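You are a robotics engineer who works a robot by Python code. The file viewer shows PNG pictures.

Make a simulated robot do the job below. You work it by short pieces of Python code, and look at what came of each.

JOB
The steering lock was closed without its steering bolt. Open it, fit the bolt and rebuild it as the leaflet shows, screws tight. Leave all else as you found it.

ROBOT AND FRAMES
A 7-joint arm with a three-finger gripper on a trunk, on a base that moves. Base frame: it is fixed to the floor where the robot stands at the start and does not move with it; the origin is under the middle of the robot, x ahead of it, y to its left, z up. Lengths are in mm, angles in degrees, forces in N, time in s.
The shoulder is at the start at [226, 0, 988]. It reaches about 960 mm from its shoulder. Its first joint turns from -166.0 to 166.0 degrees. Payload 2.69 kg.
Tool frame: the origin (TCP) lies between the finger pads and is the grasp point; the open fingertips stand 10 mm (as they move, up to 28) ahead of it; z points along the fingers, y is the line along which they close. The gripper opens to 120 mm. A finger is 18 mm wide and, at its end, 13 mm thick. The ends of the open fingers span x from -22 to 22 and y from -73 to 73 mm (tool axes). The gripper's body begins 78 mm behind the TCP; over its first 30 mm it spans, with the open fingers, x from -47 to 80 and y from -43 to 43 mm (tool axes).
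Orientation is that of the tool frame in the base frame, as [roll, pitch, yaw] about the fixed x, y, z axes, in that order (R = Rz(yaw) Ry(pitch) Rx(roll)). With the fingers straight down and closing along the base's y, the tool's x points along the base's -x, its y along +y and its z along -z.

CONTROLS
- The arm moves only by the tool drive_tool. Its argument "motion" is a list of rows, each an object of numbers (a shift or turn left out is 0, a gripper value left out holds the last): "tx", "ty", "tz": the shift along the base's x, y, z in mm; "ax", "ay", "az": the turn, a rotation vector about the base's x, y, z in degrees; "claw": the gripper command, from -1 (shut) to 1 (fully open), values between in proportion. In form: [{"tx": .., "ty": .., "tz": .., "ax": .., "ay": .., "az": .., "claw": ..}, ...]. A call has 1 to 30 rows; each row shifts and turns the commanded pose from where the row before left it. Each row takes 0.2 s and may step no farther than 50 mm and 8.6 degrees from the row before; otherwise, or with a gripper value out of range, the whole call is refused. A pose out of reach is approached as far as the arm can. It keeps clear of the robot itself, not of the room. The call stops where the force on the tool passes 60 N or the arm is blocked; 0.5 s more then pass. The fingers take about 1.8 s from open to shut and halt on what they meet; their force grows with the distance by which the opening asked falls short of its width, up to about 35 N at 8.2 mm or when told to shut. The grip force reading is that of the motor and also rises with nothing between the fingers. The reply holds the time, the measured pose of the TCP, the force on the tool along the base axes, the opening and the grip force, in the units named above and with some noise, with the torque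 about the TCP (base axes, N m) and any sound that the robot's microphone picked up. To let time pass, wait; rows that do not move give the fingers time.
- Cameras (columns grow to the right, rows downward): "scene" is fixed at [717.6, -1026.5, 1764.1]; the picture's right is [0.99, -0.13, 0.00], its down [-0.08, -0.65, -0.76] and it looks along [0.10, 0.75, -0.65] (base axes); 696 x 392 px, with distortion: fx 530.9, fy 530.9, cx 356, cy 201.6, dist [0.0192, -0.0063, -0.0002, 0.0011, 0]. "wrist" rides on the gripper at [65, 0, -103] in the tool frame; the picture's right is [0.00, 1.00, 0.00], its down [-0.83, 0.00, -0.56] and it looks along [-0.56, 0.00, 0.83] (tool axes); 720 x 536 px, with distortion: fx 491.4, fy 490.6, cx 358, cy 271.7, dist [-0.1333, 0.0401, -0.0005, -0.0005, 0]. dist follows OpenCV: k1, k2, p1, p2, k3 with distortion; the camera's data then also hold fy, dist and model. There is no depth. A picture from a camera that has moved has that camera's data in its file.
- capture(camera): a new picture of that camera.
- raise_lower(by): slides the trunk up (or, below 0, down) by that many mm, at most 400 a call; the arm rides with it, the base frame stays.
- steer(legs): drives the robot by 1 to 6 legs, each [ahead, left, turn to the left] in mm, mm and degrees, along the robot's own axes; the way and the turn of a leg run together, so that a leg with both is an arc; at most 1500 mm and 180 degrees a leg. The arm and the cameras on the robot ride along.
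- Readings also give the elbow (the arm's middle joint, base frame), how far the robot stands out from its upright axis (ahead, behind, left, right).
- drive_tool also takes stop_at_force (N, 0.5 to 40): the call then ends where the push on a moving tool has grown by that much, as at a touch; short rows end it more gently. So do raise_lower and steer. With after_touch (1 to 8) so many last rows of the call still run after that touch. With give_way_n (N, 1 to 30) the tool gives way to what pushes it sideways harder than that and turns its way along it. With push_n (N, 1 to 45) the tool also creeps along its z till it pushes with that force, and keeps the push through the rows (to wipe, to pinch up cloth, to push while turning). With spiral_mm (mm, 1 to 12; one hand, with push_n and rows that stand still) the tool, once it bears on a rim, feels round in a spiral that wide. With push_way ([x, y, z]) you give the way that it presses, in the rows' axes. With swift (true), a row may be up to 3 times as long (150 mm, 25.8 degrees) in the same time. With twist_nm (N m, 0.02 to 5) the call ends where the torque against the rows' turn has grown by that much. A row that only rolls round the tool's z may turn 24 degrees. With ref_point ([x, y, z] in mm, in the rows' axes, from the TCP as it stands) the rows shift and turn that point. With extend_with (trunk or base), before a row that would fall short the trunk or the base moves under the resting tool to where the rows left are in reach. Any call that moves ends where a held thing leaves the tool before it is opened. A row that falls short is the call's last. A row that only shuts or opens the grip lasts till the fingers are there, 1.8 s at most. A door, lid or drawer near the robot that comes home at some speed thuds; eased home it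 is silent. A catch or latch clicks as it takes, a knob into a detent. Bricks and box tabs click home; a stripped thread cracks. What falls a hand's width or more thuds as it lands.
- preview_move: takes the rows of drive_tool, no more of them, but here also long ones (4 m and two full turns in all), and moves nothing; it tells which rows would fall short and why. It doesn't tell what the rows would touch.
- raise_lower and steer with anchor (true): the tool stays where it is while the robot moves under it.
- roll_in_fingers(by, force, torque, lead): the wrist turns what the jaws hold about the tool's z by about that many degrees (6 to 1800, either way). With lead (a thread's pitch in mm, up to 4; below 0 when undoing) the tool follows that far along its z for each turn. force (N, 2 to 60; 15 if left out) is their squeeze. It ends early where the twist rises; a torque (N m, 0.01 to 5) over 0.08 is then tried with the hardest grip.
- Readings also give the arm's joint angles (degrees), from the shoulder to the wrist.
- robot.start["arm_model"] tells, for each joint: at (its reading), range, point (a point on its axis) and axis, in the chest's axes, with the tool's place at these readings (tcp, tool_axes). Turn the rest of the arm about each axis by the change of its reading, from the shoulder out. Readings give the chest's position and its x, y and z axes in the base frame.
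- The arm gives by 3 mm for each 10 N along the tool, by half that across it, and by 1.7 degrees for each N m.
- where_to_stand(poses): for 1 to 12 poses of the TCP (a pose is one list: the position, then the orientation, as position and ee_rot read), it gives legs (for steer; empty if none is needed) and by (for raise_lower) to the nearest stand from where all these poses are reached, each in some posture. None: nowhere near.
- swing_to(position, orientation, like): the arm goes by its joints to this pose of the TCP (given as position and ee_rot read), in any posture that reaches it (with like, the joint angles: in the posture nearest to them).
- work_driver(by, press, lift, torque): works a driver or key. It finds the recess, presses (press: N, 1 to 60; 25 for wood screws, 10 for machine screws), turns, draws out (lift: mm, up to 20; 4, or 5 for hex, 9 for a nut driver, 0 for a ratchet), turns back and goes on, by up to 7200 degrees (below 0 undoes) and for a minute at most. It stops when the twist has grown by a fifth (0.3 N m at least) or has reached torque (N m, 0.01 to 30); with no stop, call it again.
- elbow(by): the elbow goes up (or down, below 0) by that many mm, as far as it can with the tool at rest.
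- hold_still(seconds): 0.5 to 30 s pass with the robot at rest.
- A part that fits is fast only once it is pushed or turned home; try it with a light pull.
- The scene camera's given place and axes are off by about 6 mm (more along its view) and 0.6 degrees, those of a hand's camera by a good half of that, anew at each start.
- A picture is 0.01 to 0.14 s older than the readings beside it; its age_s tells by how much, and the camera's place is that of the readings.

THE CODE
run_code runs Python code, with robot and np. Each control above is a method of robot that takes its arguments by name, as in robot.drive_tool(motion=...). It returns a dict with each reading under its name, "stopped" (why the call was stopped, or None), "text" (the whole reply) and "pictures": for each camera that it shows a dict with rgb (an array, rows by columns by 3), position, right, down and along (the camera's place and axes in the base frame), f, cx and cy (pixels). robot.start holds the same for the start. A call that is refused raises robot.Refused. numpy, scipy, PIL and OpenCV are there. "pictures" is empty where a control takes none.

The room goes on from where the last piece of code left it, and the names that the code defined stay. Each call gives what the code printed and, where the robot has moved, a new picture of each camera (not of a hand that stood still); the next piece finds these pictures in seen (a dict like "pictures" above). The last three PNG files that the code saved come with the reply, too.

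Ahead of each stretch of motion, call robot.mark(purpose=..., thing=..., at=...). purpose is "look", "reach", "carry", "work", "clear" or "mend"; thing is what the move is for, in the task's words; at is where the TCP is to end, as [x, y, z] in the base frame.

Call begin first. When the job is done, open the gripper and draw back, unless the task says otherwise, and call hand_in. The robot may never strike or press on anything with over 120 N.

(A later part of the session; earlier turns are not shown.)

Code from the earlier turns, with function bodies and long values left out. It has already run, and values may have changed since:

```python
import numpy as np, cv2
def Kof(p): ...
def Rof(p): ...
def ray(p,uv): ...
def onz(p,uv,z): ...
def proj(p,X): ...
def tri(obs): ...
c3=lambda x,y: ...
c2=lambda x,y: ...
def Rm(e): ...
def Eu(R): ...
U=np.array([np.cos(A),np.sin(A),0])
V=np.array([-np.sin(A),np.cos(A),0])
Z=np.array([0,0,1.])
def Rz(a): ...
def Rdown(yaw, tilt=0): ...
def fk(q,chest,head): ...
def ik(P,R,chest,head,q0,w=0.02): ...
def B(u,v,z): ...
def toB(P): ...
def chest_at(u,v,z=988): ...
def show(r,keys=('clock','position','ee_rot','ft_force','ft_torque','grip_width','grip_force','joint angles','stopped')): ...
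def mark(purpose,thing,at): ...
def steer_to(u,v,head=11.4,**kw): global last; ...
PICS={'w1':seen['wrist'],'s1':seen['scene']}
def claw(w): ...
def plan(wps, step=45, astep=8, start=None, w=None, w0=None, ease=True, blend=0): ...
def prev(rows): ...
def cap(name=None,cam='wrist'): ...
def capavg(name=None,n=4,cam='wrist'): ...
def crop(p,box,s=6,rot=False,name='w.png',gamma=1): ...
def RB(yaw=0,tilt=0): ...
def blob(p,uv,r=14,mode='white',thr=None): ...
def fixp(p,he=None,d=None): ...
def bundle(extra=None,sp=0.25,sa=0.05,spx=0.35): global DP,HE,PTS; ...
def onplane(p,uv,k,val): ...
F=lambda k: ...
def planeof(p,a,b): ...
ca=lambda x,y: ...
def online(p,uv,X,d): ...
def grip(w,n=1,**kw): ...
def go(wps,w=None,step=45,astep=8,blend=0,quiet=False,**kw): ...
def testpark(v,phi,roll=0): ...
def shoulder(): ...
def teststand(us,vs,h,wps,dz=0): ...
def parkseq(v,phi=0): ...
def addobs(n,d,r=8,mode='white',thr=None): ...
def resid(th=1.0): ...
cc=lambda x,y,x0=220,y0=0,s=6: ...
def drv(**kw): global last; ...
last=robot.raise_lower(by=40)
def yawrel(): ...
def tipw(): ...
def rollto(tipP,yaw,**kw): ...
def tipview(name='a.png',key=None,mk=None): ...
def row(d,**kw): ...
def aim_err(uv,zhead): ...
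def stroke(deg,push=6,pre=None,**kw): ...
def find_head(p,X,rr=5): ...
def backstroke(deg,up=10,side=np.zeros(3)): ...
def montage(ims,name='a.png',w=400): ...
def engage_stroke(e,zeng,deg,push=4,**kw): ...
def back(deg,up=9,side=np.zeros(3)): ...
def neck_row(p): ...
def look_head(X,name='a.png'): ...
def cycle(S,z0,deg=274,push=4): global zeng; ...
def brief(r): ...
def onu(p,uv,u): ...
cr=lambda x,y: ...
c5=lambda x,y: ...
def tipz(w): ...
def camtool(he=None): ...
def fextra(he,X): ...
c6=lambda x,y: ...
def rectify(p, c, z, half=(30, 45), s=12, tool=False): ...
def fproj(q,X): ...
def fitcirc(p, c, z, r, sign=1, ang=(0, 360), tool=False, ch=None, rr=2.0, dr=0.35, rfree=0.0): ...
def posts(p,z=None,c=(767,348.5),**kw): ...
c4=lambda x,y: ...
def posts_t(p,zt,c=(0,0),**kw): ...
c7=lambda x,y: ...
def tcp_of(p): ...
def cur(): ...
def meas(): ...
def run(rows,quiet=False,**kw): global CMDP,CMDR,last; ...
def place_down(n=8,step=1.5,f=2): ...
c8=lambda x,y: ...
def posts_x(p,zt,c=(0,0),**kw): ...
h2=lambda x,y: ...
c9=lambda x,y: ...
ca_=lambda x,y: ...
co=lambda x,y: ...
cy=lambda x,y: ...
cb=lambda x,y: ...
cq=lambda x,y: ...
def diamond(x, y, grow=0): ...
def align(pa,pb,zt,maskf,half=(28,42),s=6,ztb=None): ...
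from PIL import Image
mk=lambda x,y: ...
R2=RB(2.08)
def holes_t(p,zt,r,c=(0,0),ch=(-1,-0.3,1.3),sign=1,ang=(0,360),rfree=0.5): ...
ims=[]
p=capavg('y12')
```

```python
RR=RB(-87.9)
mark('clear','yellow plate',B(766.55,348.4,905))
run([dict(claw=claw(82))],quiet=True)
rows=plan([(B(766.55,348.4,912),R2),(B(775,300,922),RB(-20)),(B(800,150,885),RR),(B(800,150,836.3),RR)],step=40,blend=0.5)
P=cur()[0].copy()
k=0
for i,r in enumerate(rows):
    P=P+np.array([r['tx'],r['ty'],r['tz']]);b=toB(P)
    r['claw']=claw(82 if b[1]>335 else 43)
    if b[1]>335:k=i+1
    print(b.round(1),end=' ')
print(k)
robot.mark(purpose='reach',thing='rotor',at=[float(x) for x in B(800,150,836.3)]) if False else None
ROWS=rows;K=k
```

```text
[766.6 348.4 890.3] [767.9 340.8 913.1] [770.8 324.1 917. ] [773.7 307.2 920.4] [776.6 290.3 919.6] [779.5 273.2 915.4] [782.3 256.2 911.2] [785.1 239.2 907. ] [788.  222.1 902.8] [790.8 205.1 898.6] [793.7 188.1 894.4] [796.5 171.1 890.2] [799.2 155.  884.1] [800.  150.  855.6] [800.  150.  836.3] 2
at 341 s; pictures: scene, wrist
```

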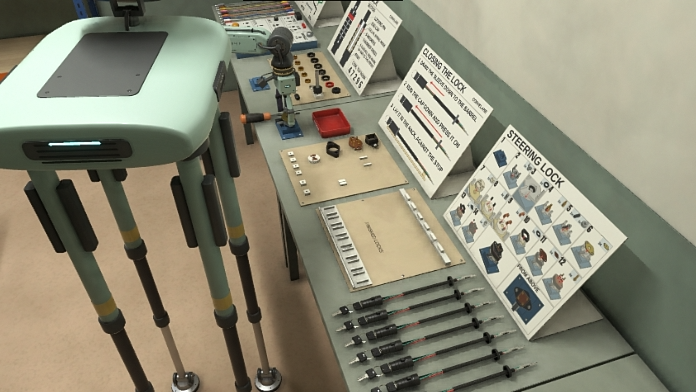

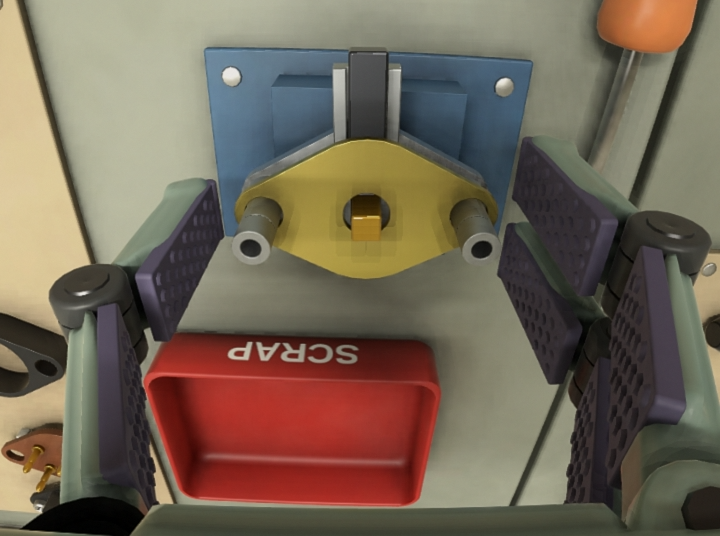

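```python
mark('reach','rotor',B(800,150,836.3))
rows=ROWS[:-1]+[dict(tz=-12.3),dict(tz=-7),dict()]
run(rows)
p=capavg('ro6')
mr=lambda x,y:np.hypot(x+1,y)<19.5
for k in('ro2','ro4','ro5'): align(PICS[k],p,20.5,mr,half=(25,25))
montage([Image.fromarray(PICS[k]['rgb']) for k in ('ro2','ro3','ro5','ro6')],'a.png',480)
```

```text
cmd [800.   150.   836.27] res [-0.16 -0.01 -0.41 -0.01  0.2  -0.4 ] F [-0.43 -0.63 -0.1 ] T [0.0, 0.01, -0.01] w 43.3 0.0 t 344.6 None
align: dx -0.66 dy -0.65 dyaw -0.21 nearer -0.06 (raw dx -0.63) corr 0.87
align: dx -0.42 dy -0.68 dyaw 0.04 nearer 0.46 (raw dx -0.66) corr 0.94
align: dx -0.33 dy -0.58 dyaw -0.16 nearer 0.74 (raw dx -0.72) corr 0.98
at 345 s; pictures: scene, wrist, a.png
```

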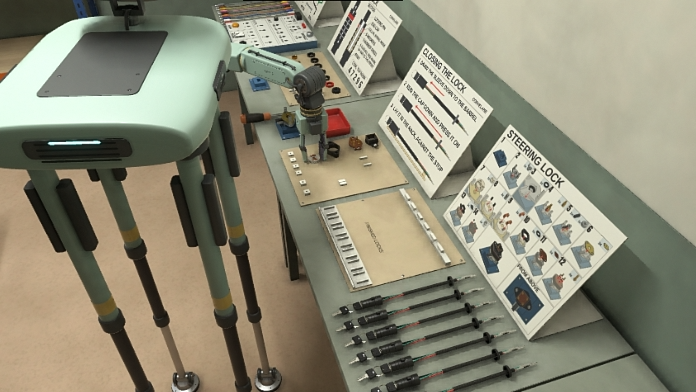

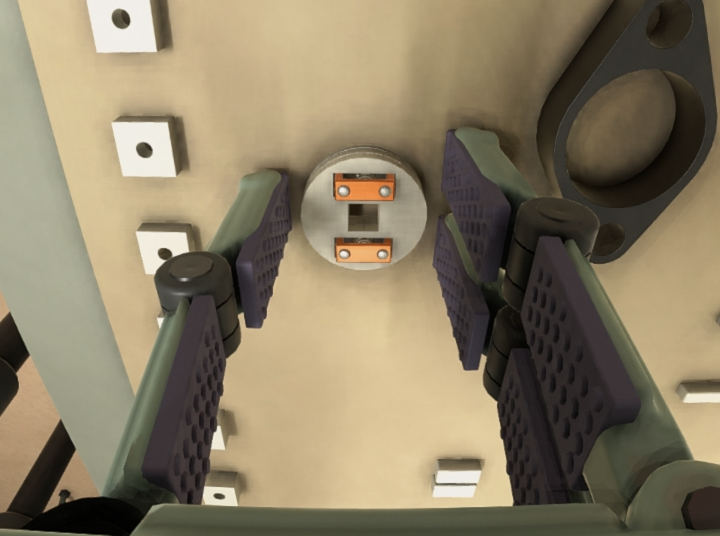

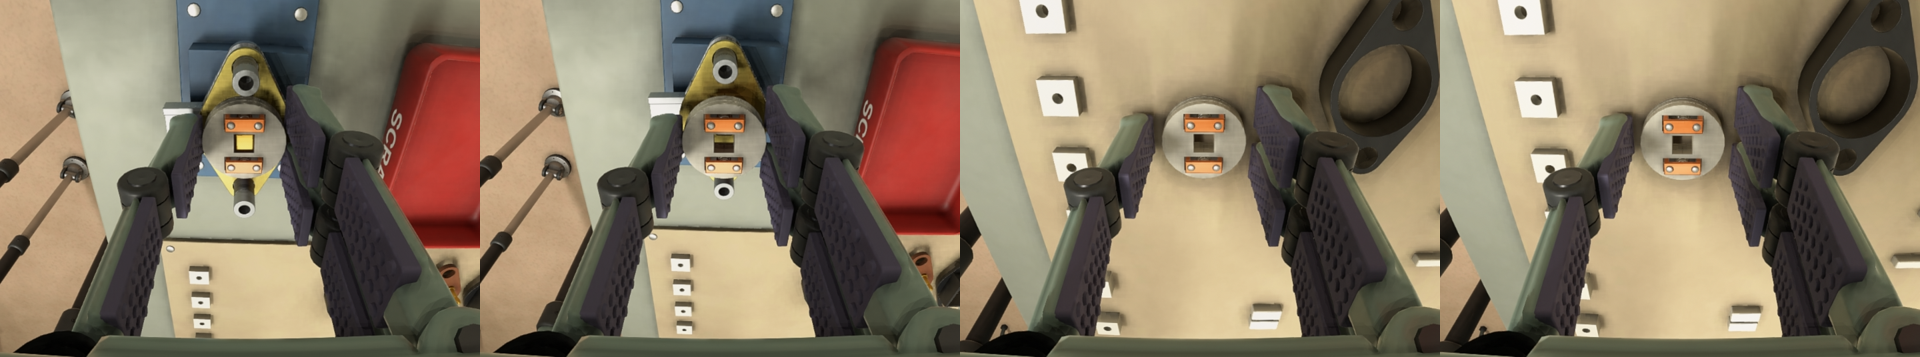

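```python
R=cur()[1]
run([row(R@np.array([-0.55,-0.65,-0.2])),dict(claw=claw(31)),dict()])
p=capavg('ro7')
for k in('ro2','ro4'): align(PICS[k],p,20.5,mr,half=(25,25))
crop(p,(260,110,480,300),4,name='a.png')
```

```text
cmd [799.37 149.43 836.47] res [ 0.26  0.57 -0.41 -0.1   0.1  -0.3 ] F [ 0.2  -0.55  0.  ] T [0.0, -0.03, 0.04] w 35.9 16.8 t 345.6 None
    ['grip_force: 16.8']
align: dx -0.57 dy -0.03 dyaw -0.30 nearer 0.13 (raw dx -0.64) corr 0.90
align: dx -0.36 dy -0.04 dyaw -0.20 nearer 0.58 (raw dx -0.66) corr 0.98
at 346 s; pictures: scene, wrist, a.png
```

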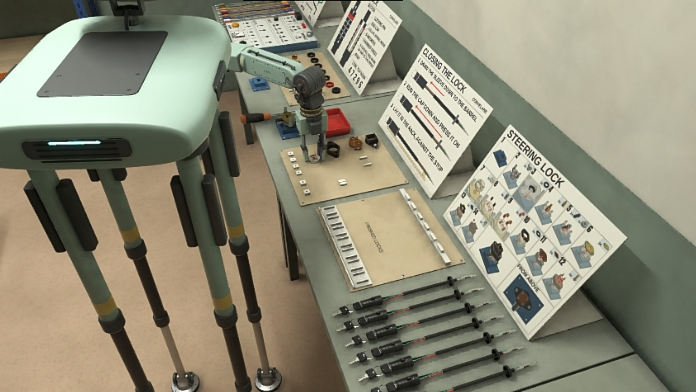

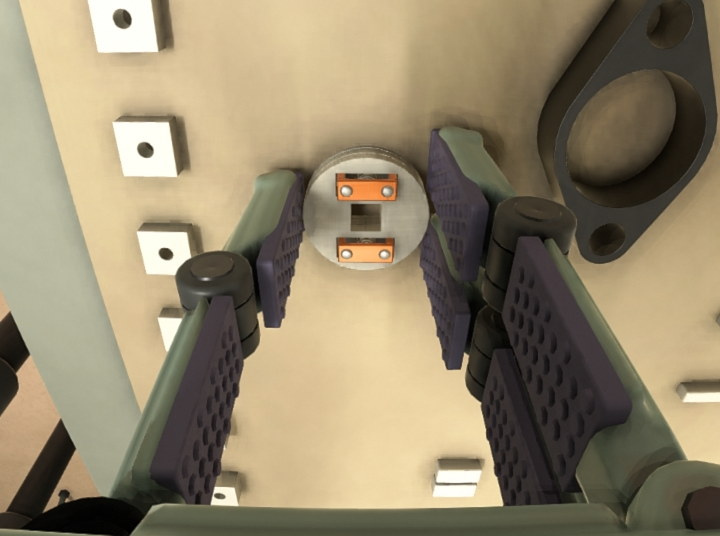

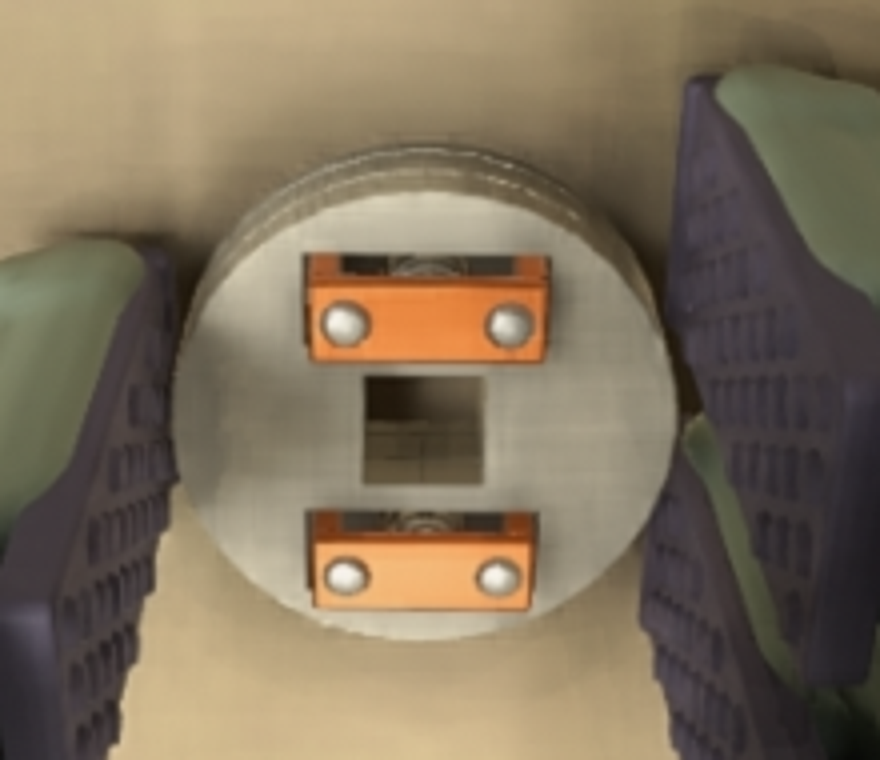

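```python
mark('carry','rotor',B(767.8,350.7,881))
rows=plan([(B(799.37,149.43,880),RR),(B(775,290,922),RR),(B(767.8,350.7,920),RR),(B(767.8,350.7,893),RR)],step=30,blend=0.6)
run(rows+[dict(),dict()])
p=capavg('ro8');align(PICS['ro2'],p,20.5,mr,half=(25,25))
posts_x(PICS['ro2'],881-869.2,(-1.7,0.4));posts_x(PICS['ro3'],895-869.2,(-1.7,0.4));posts_x(p,893-869.2,(-2,0.4))
montage([crop(PICS['ro3'],(240,40,500,340),3,name=None),crop(p,(240,40,500,340),3,name=None)],'a.png',780)
```

```text
cmd [767.8 350.7 893. ] res [ 0.11  0.2   0.03  0.19  0.31 -0.4 ] F [-0.47 -0.82 -0.3 ] T [0.03, 0.01, 0.0] w 35.9 17.0 t 348.3 None
    ['grip_force: 17.0']
align: dx -0.35 dy -0.04 dyaw -0.28 nearer 0.55 (raw dx -0.64) corr 0.90
posts(tool) (array([27.21,  0.31]), 2.65, np.float64(105.9)) (array([-30.79,   0.56]), 2.65, np.float64(156.8)) mid [-1.79  0.43] len 58.01 yaw 0.25
posts(tool) (array([27.48,  0.34]), 2.65, np.float64(127.0)) (array([-30.77,   0.59]), 2.65, np.float64(154.6)) mid [-1.64  0.46] len 58.25 yaw 0.24
posts(tool) (array([26.46,  0.13]), 2.65, np.float64(124.1)) (array([-32.02,   0.08]), 2.65, np.float64(152.7)) mid [-2.78  0.1 ] len 58.48 yaw -0.04
at 348 s; pictures: scene, wrist, a.png
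```

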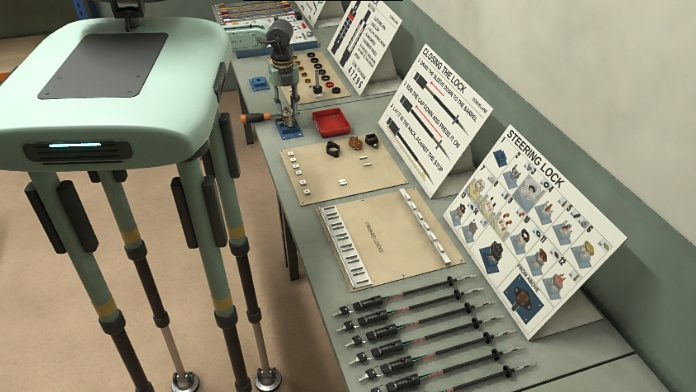

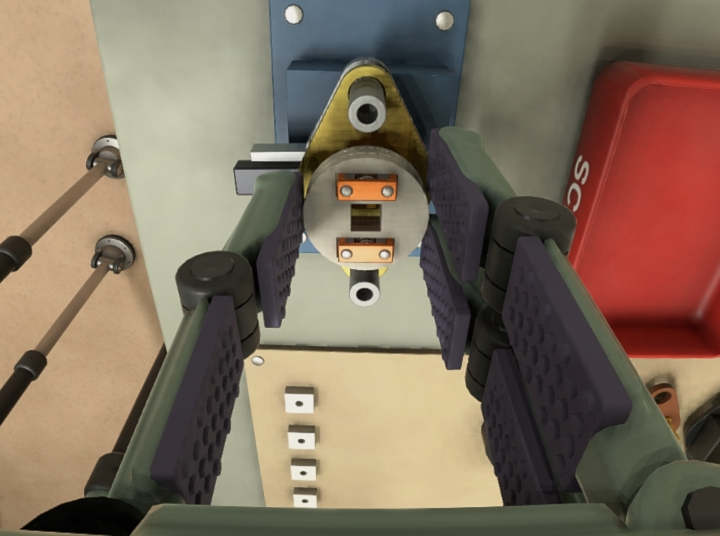

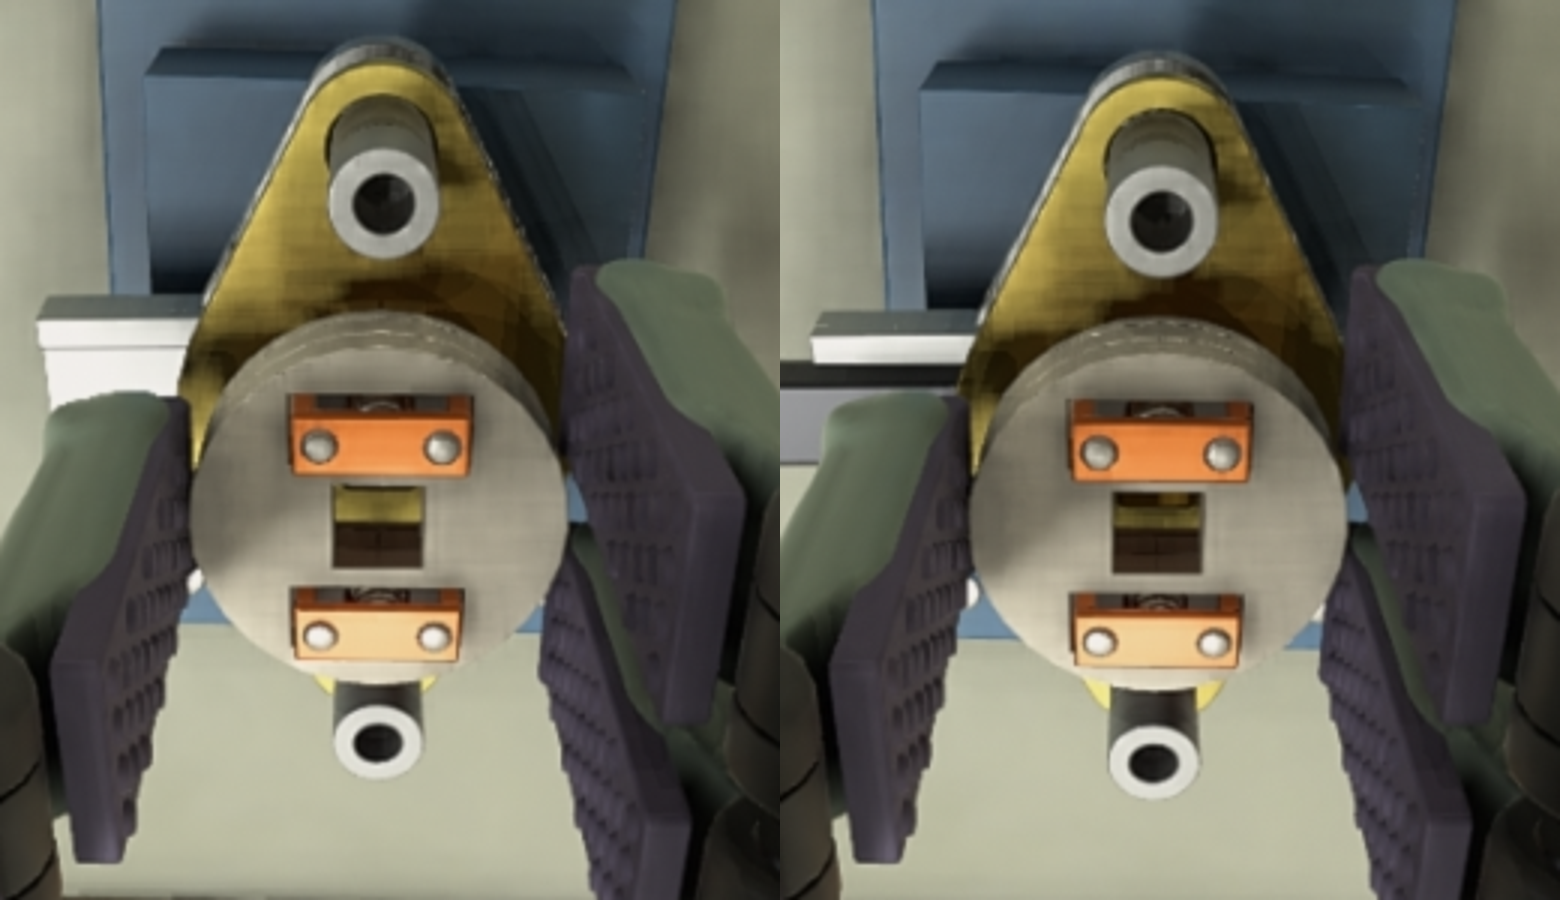

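```python
R=cur()[1]
run([row(R@np.array([-0.25,-0.3,1.0]))]+[dict(tz=-1.2)]*5+[dict(tz=-1.5)]*4,stop_at_force=2.5)
p=capavg('ro9');align(PICS['ro2'],p,20.5,mr,half=(25,25))
posts_x(p,cur()[0][2]-869.2,(-2,0.4))
montage([crop(PICS['ro2'],(240,40,500,340),3,name=None),crop(p,(240,40,500,340),3,name=None)],'a.png',780)
```

```text
cmd [767.51 350.44 881.24] res [ 0.41 -0.27  0.    0.09  0.2  -0.3 ] F [-0.04  0.31 -0.3 ] T [0.0, -0.05, 0.01] w 35.9 16.4 t 351.1 stopped in row 10: the force on the tool changed by as much 
align: dx -0.34 dy -0.07 dyaw -0.26 nearer 0.58 (raw dx -0.65) corr 0.98
posts(tool) (array([26.74,  0.01]), 2.65, np.float64(102.0)) (array([-31.75,  -0.02]), 2.65, np.float64(156.1)) mid [-2.51 -0.  ] len 58.49 yaw -0.03
at 351 s; pictures: scene, wrist, a.png
```

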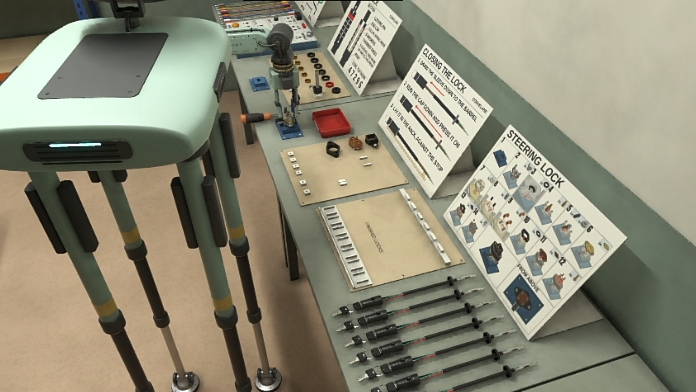

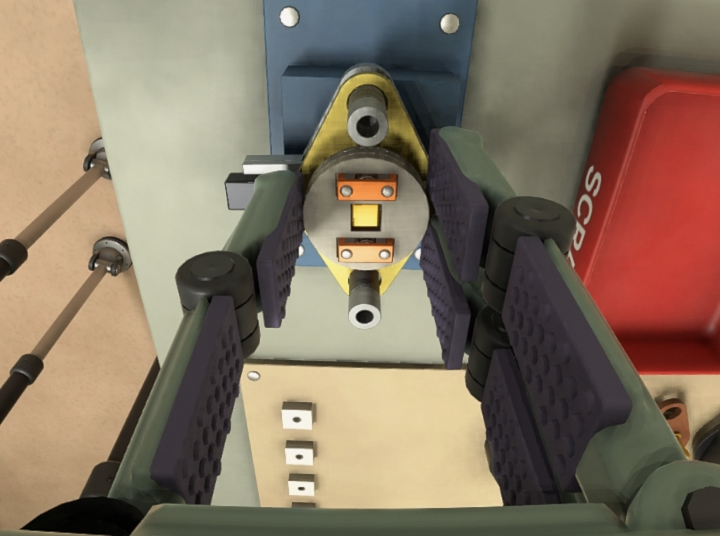

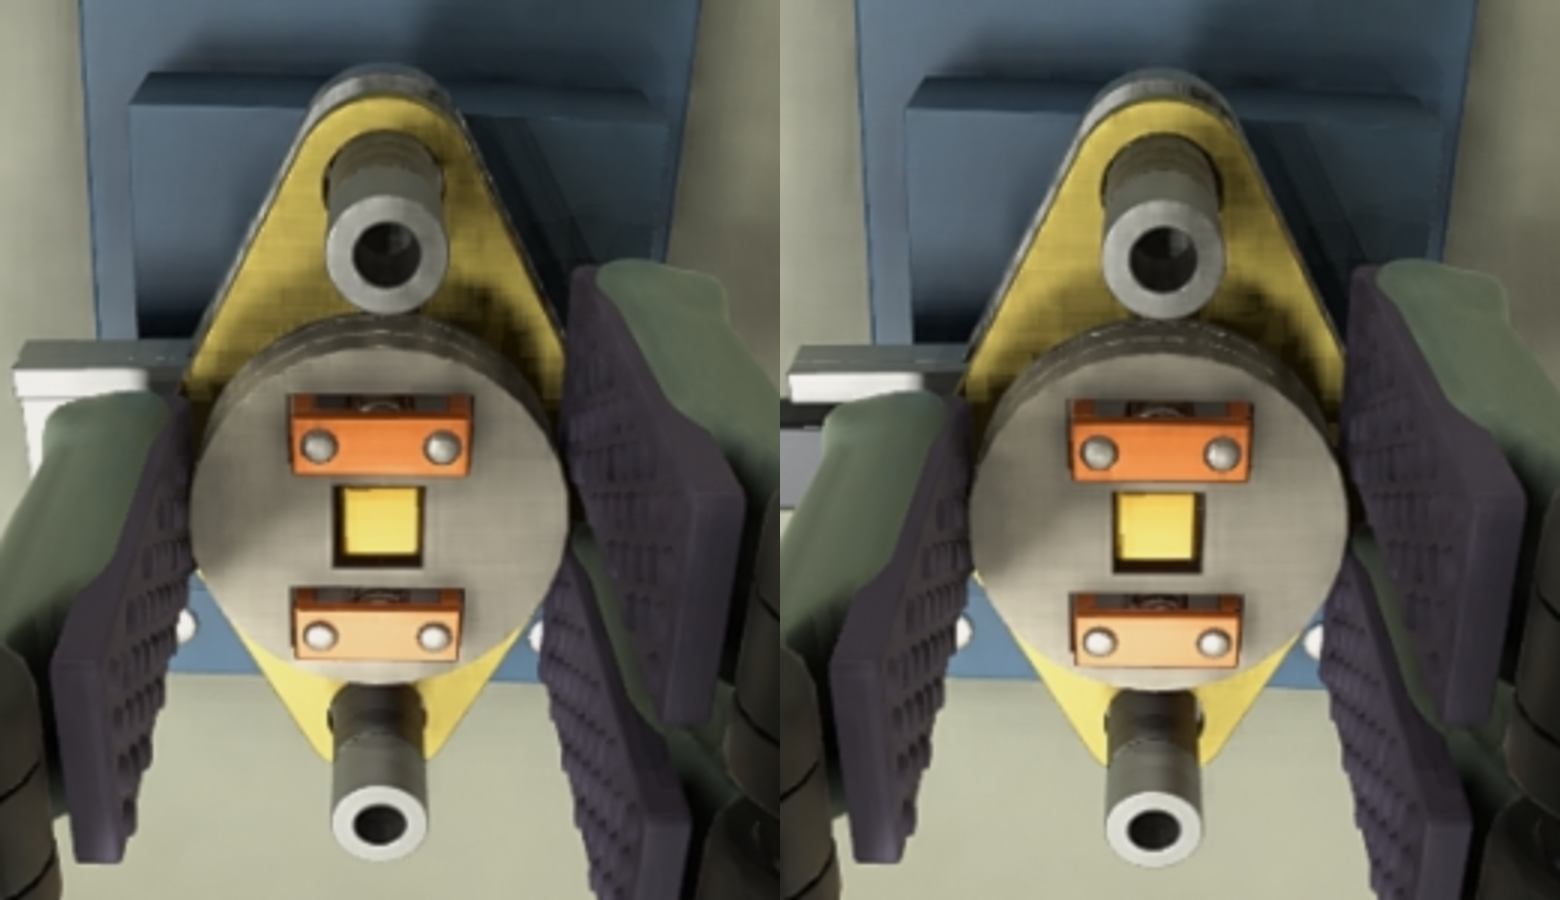

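```python
def travel(wps,wfun,step=40,blend=0.5,tail=(12,7),**kw):
    # last straight descent is split in short rows; claw by position
    P,R=wps[-1];t=sum(tail)
    rows=plan(wps[:-1]+[(P+t*Z,R)],step=step,blend=blend)+[dict(tx=0.,ty=0.,tz=-float(x)) for x in tail]
    Q=cur()[0].copy()
    for r in rows:
        Q=Q+np.array([r['tx'],r['ty'],r['tz']])
        if wfun: r['claw']=claw(wfun(toB(Q)))
    return rows
mark('clear','rotor',B(767.5,350.4,915))
run([dict(claw=claw(43)),dict(tz=8),dict(tz=16)],quiet=True)
p=cap('ro10')
mark('reach','black spacer',B(868,175,834))
rows=travel([(B(767.5,350.4,920),RR),(B(868,175,888),R2),(B(868,175,834),R2)],lambda b:83)
run(rows+[dict()])
p=capavg('sp5')
for k in('sp1','sp3','sp4'): align(PICS[k],p,13.8,mk)
montage([Image.fromarray(PICS[k]['rgb']) for k in ('ro10','sp1','sp4','sp5')],'a.png',480)
```

```text
cmd [868. 175. 834.] res [ 0.31 -0.13 -0.26 -0.2  -0.01 -0.48] F [ 0.02  1.12 -0.1 ] T [-0.04, -0.01, -0.01] w 83.0 0.1 t 356.1 None
align: dx 0.35 dy 0.65 dyaw 0.13 nearer 0.27 (raw dx 0.19) corr 0.35
align: dx 0.36 dy 0.64 dyaw 0.24 nearer 0.19 (raw dx 0.25) corr 0.96
align: dx 0.40 dy 0.64 dyaw 0.21 nearer 0.26 (raw dx 0.25) corr 0.99
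at 356 s; pictures: scene, wrist, a.png
```

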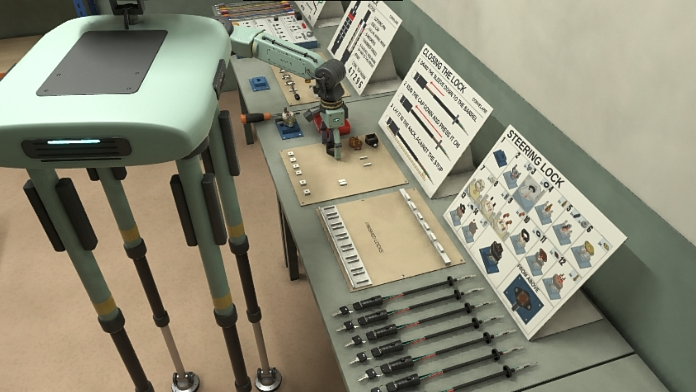

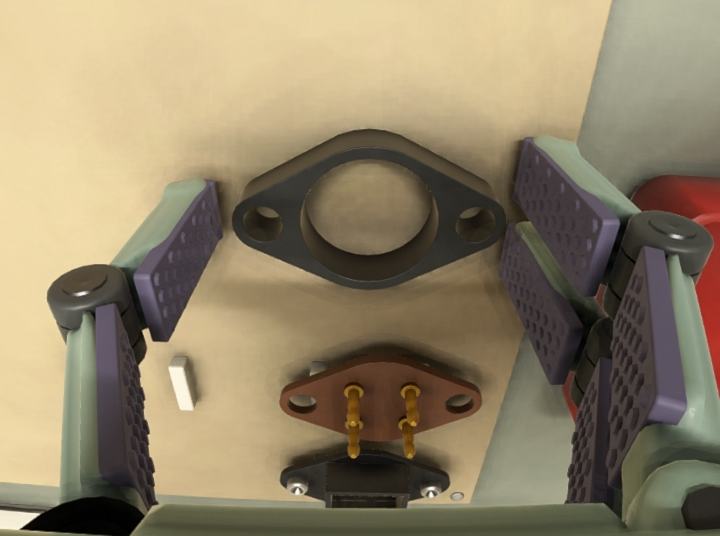

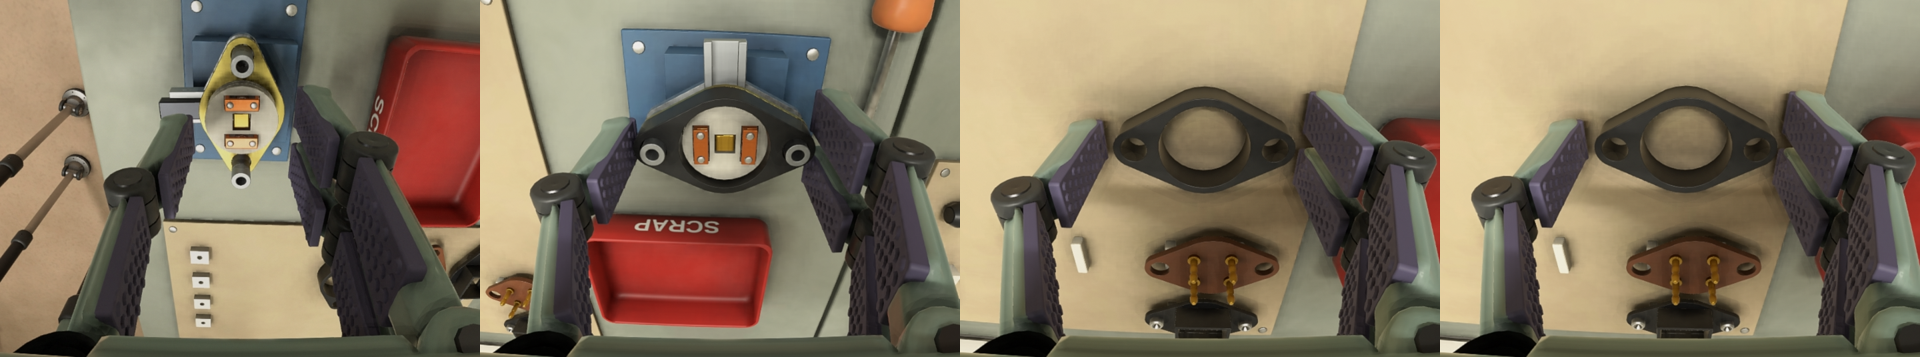

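```python
R=cur()[1]
run([row(R@np.array([0.35,0.6,-0.1])),dict(claw=claw(69)),dict()])
p=capavg('sp6');e=align(PICS['sp3'],p,13.8,mk)
if 72.5<last['grip_width']<75.5 and abs(e[0])<1.5:
    P0=toB(cur()[0]);tg=(767.1+e[0],348.2)
    mark('carry','black spacer',B(*tg,879))
    rows=plan([(B(P0[0],P0[1],885),R2),(B(790,308,925),R2),(B(*tg,925),R2),(B(*tg,901),R2)],step=36,blend=0.5)
    run(rows+[dict(),dict()])
    p=capavg('sp7');align(PICS['sp2'],p,13.8,mk)
    montage([crop(PICS['sp2'],(200,60,540,320),3,name=None,gamma=0.7),crop(p,(200,60,540,320),3,name=None,gamma=0.7)],'a.png',900)
```

```text
cmd [867.63 175.59 834.1 ] res [ 0.68 -0.28 -0.4  -0.2  -0.01 -0.48] F [-0.51  0.51  0.4 ] T [0.0, 0.02, -0.04] w 74.0 17.0 t 357.2 None
    ['grip_force: 17.0']
align: dx 0.45 dy 0.03 dyaw 0.21 nearer 0.33 (raw dx 0.26) corr 0.99
cmd [767.55 348.2  901.  ] res [ 0.72 -0.46 -0.46 -0.2  -0.01 -0.58] F [ 0.14 -0.33 -0.7 ] T [-0.01, -0.03, 0.0] w 74.0 17.1 t 359.5 None
    ['grip_force: 17.1']
align: dx 0.30 dy -0.01 dyaw 0.26 nearer 0.20 (raw dx 0.19) corr 0.82
at 360 s; pictures: scene, wrist, a.png
```

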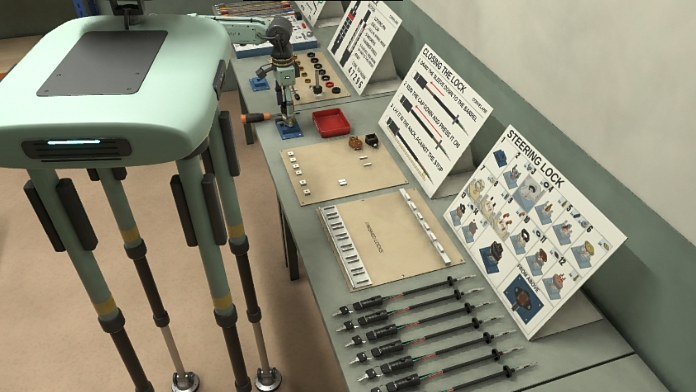

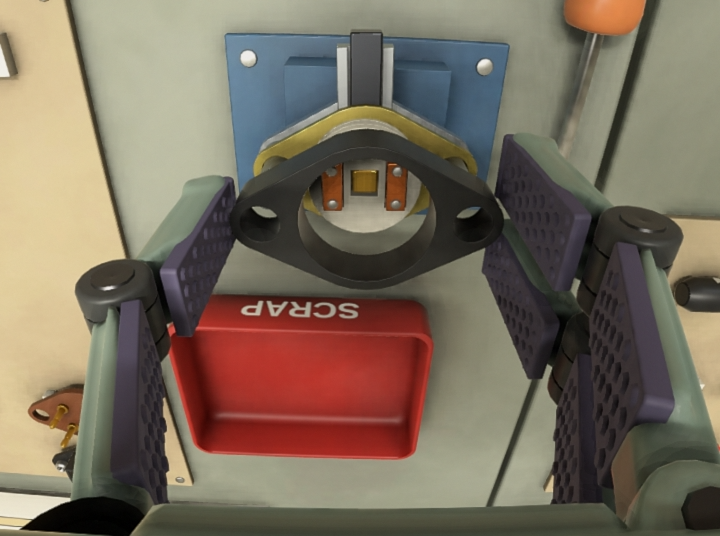

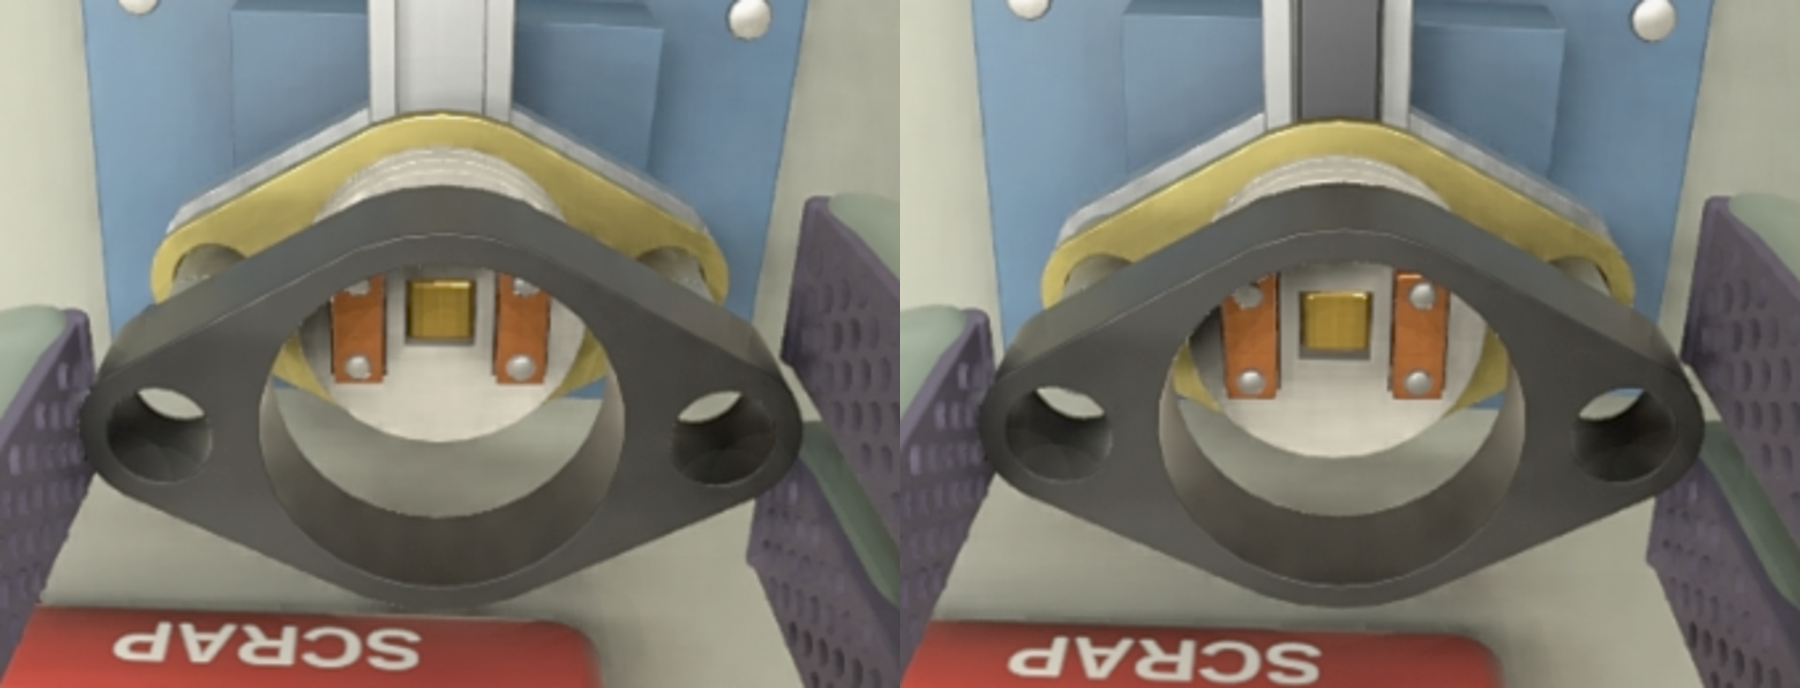

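```python
p=PICS['sp7']
msq=lambda x,y:(np.abs(x+1)<6)&(np.abs(y)<15.5)
print('shaft+rotor vs sp1');align(PICS['sp1'],p,879-860.3,lambda x,y:(np.abs(x+1)<6)&(np.abs(y)<6),half=(25,25),ztb=901-860.3)
align(PICS['sp1'],PICS['sp2'],879-860.3,lambda x,y:(np.abs(x+1)<6)&(np.abs(y)<6),half=(25,25),ztb=905-860.3)
print('yellow front edge vs y12')
medge=lambda x,y:diamond(x+1,y,1.5)&~diamond(x+1,y,-1.5)&(x>4)&(np.abs(y)>10)
align(PICS['y12'],p,871-850.9,medge,ztb=901-850.9)
align(PICS['y12'],PICS['sp2'],871-850.9,medge,ztb=905-850.9)
align(PICS['sp2'],p,905-850.9,lambda x,y:diamond(x+1,y,1.5)&~diamond(x+1,y,-1.5)&(x>2),ztb=901-850.9)
posts_t(PICS['sp1'],879-869.2)
ims=[]
for k,z in (('sp1',879),('sp2',905),('sp7',901)):
    im=rectify(PICS[k],(0,0),z-860.3,(12,20),16,tool=True).copy()
    cv2.line(im,(320,0),(320,384),(255,0,0),1);cv2.line(im,(0,192),(640,192),(255,0,0),1);ims.append(im)
Image.fromarray(np.hstack(ims)).save('a.png')
```

```text
shaft+rotor vs sp1
align: dx 0.83 dy -0.58 dyaw -0.70 nearer 0.61 (raw dx 0.50) corr 0.95
align: dx 0.25 dy 0.09 dyaw 0.42 nearer -0.19 (raw dx 0.35) corr 0.93
yellow front edge vs y12
align: dx 0.45 dy 0.04 dyaw 0.26 nearer -0.32 (raw dx 0.62) corr 0.93
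align: dx -0.21 dy 0.47 dyaw -0.05 nearer -1.61 (raw dx 0.65) corr 0.94
align: dx 0.43 dy -0.33 dyaw 0.16 nearer 0.69 (raw dx 0.14) corr 0.98
posts(tool) (array([ -1.16, -28.68]), 2.65, np.float64(103.3)) (array([-1.3 , 29.59]), 2.65, np.float64(84.2)) mid [-1.23  0.45] len 58.27 yaw -0.14
at 360 s; pictures: a.png
```

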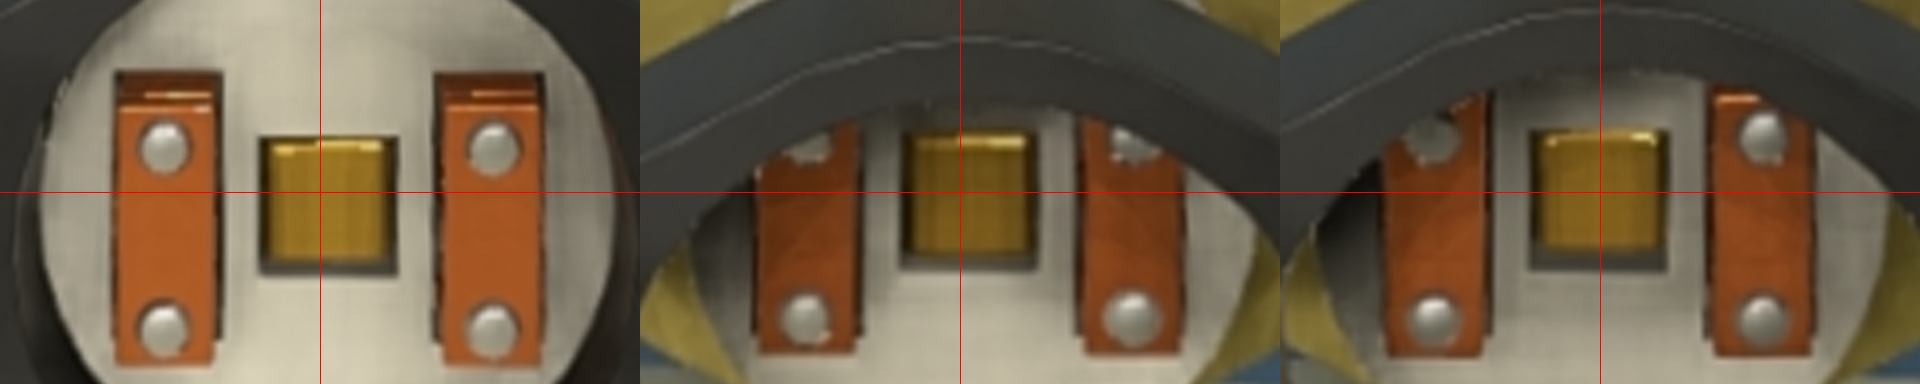

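```python
R=cur()[1]
run([row(R@np.array([0.3,-0.5,1.0]))]+[dict(tz=-1.2)]*5+[dict(tz=-3)]*4+[dict(tz=-1.2)]*4,stop_at_force=3)
p=capavg('sp8');align(PICS['sp1'],p,13.8,mk)
posts_t(p,cur()[0][2]-869.2)
montage([crop(PICS['sp1'],(200,40,540,320),3,name=None,gamma=0.7),crop(p,(200,40,540,320),3,name=None,gamma=0.7)],'a.png',900)
```

```text
cmd [767.26 347.69 879.24] res [ 1.22 -0.22  0.   -0.2  -0.01 -0.48] F [0.61 1.   0.7 ] T [0.03, -0.01, 0.05] w 74.0 16.9 t 363.0 stopped in row 14: the force on the tool changed by as much 
align: dx 0.50 dy 0.03 dyaw 0.24 nearer 0.32 (raw dx 0.32) corr 0.97
posts(tool) (array([ -0.81, -28.65]), 2.65, np.float64(107.2)) (array([-0.7, 29.9]), 2.65, np.float64(84.6)) mid [-0.76  0.62] len 58.55 yaw 0.10
at 363 s; pictures: scene, wrist, a.png
```

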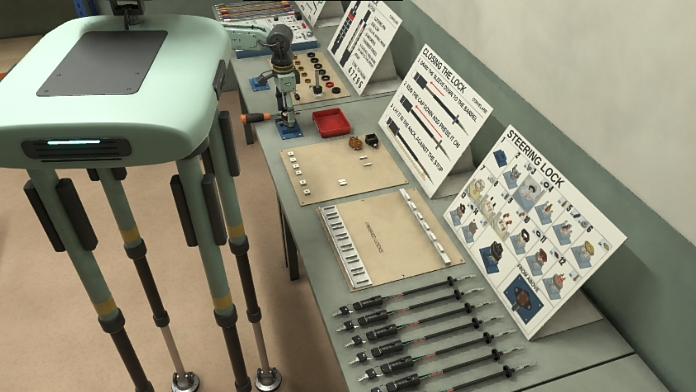

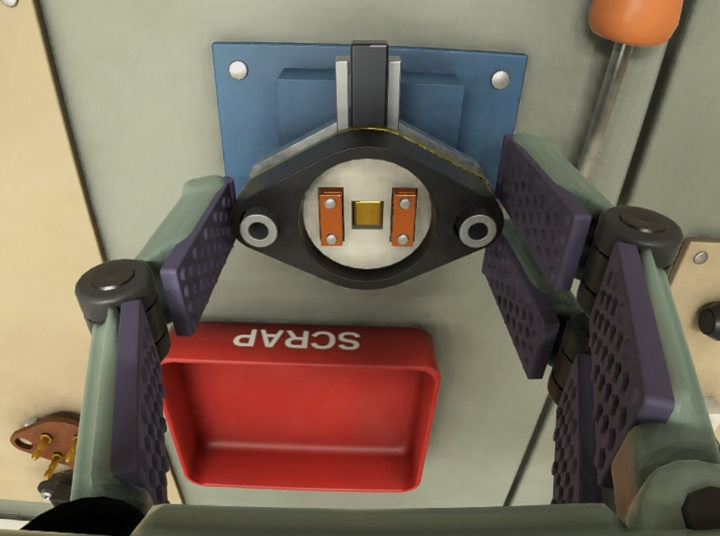

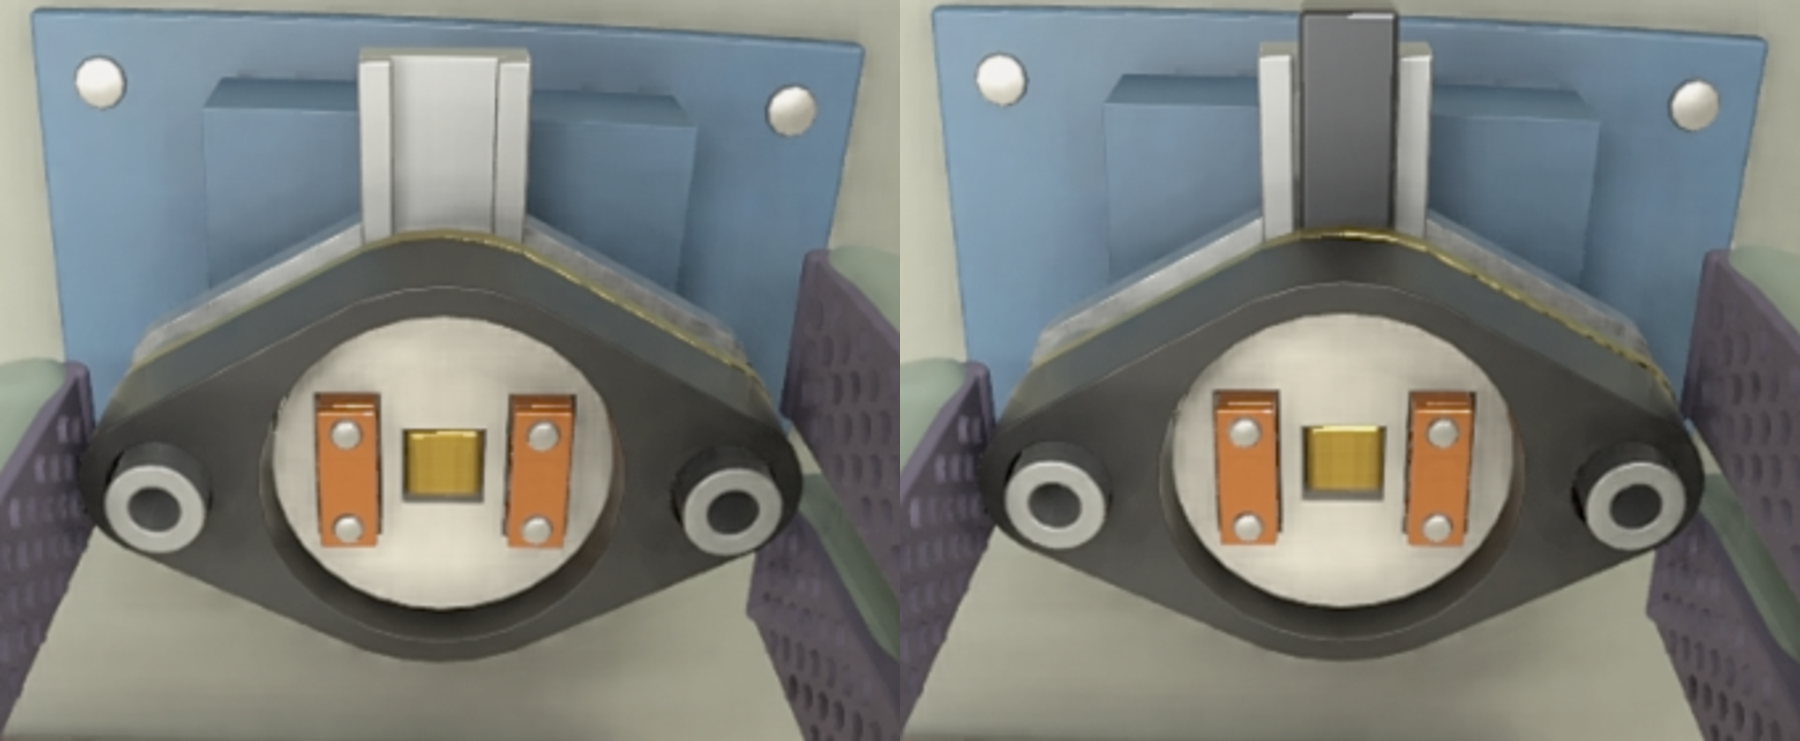

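```python
mark('clear','black spacer',B(767.3,347.7,905))
run([dict(claw=claw(83)),dict(tz=8),dict(tz=16)],quiet=True)
p=cap('sp9')
mark('reach','brown contact plate',B(945.2,183.5,837.6))
rows=travel([(B(767.3,347.7,915),R2),(B(945.2,183.5,895),R2),(B(945.2,183.5,837.6),R2)],lambda b:83,tail=(14,8))
run(rows+[dict()])
p=capavg('b7')
for k in('b2','b5','b6'): align(PICS[k],p,21,mk)
align(PICS['b2'],PICS['b5'],21,mk)
montage([Image.fromarray(PICS[k]['rgb']) for k in ('sp9','b2','b3','b5','b6','b7')],'a.png',480)
```

```text
cmd [945.2 183.5 837.6] res [ 0.38  0.73 -1.44 -0.2  -0.01 -0.48] F [-0.57  0.22 -0.1 ] T [0.02, 0.0, -0.01] w 83.0 0.1 t 367.1 None
align: dx 0.81 dy -0.67 dyaw 0.37 nearer 0.87 (raw dx 0.36) corr 0.89
align: dx 0.82 dy -0.64 dyaw 0.44 nearer 0.85 (raw dx 0.37) corr 0.97
align: dx 0.83 dy -0.52 dyaw 0.21 nearer 1.09 (raw dx 0.25) corr 0.99
align: dx -0.03 dy -0.03 dyaw -0.12 nearer -0.04 (raw dx -0.01) corr 0.90
at 367 s; pictures: scene, wrist, a.png
```

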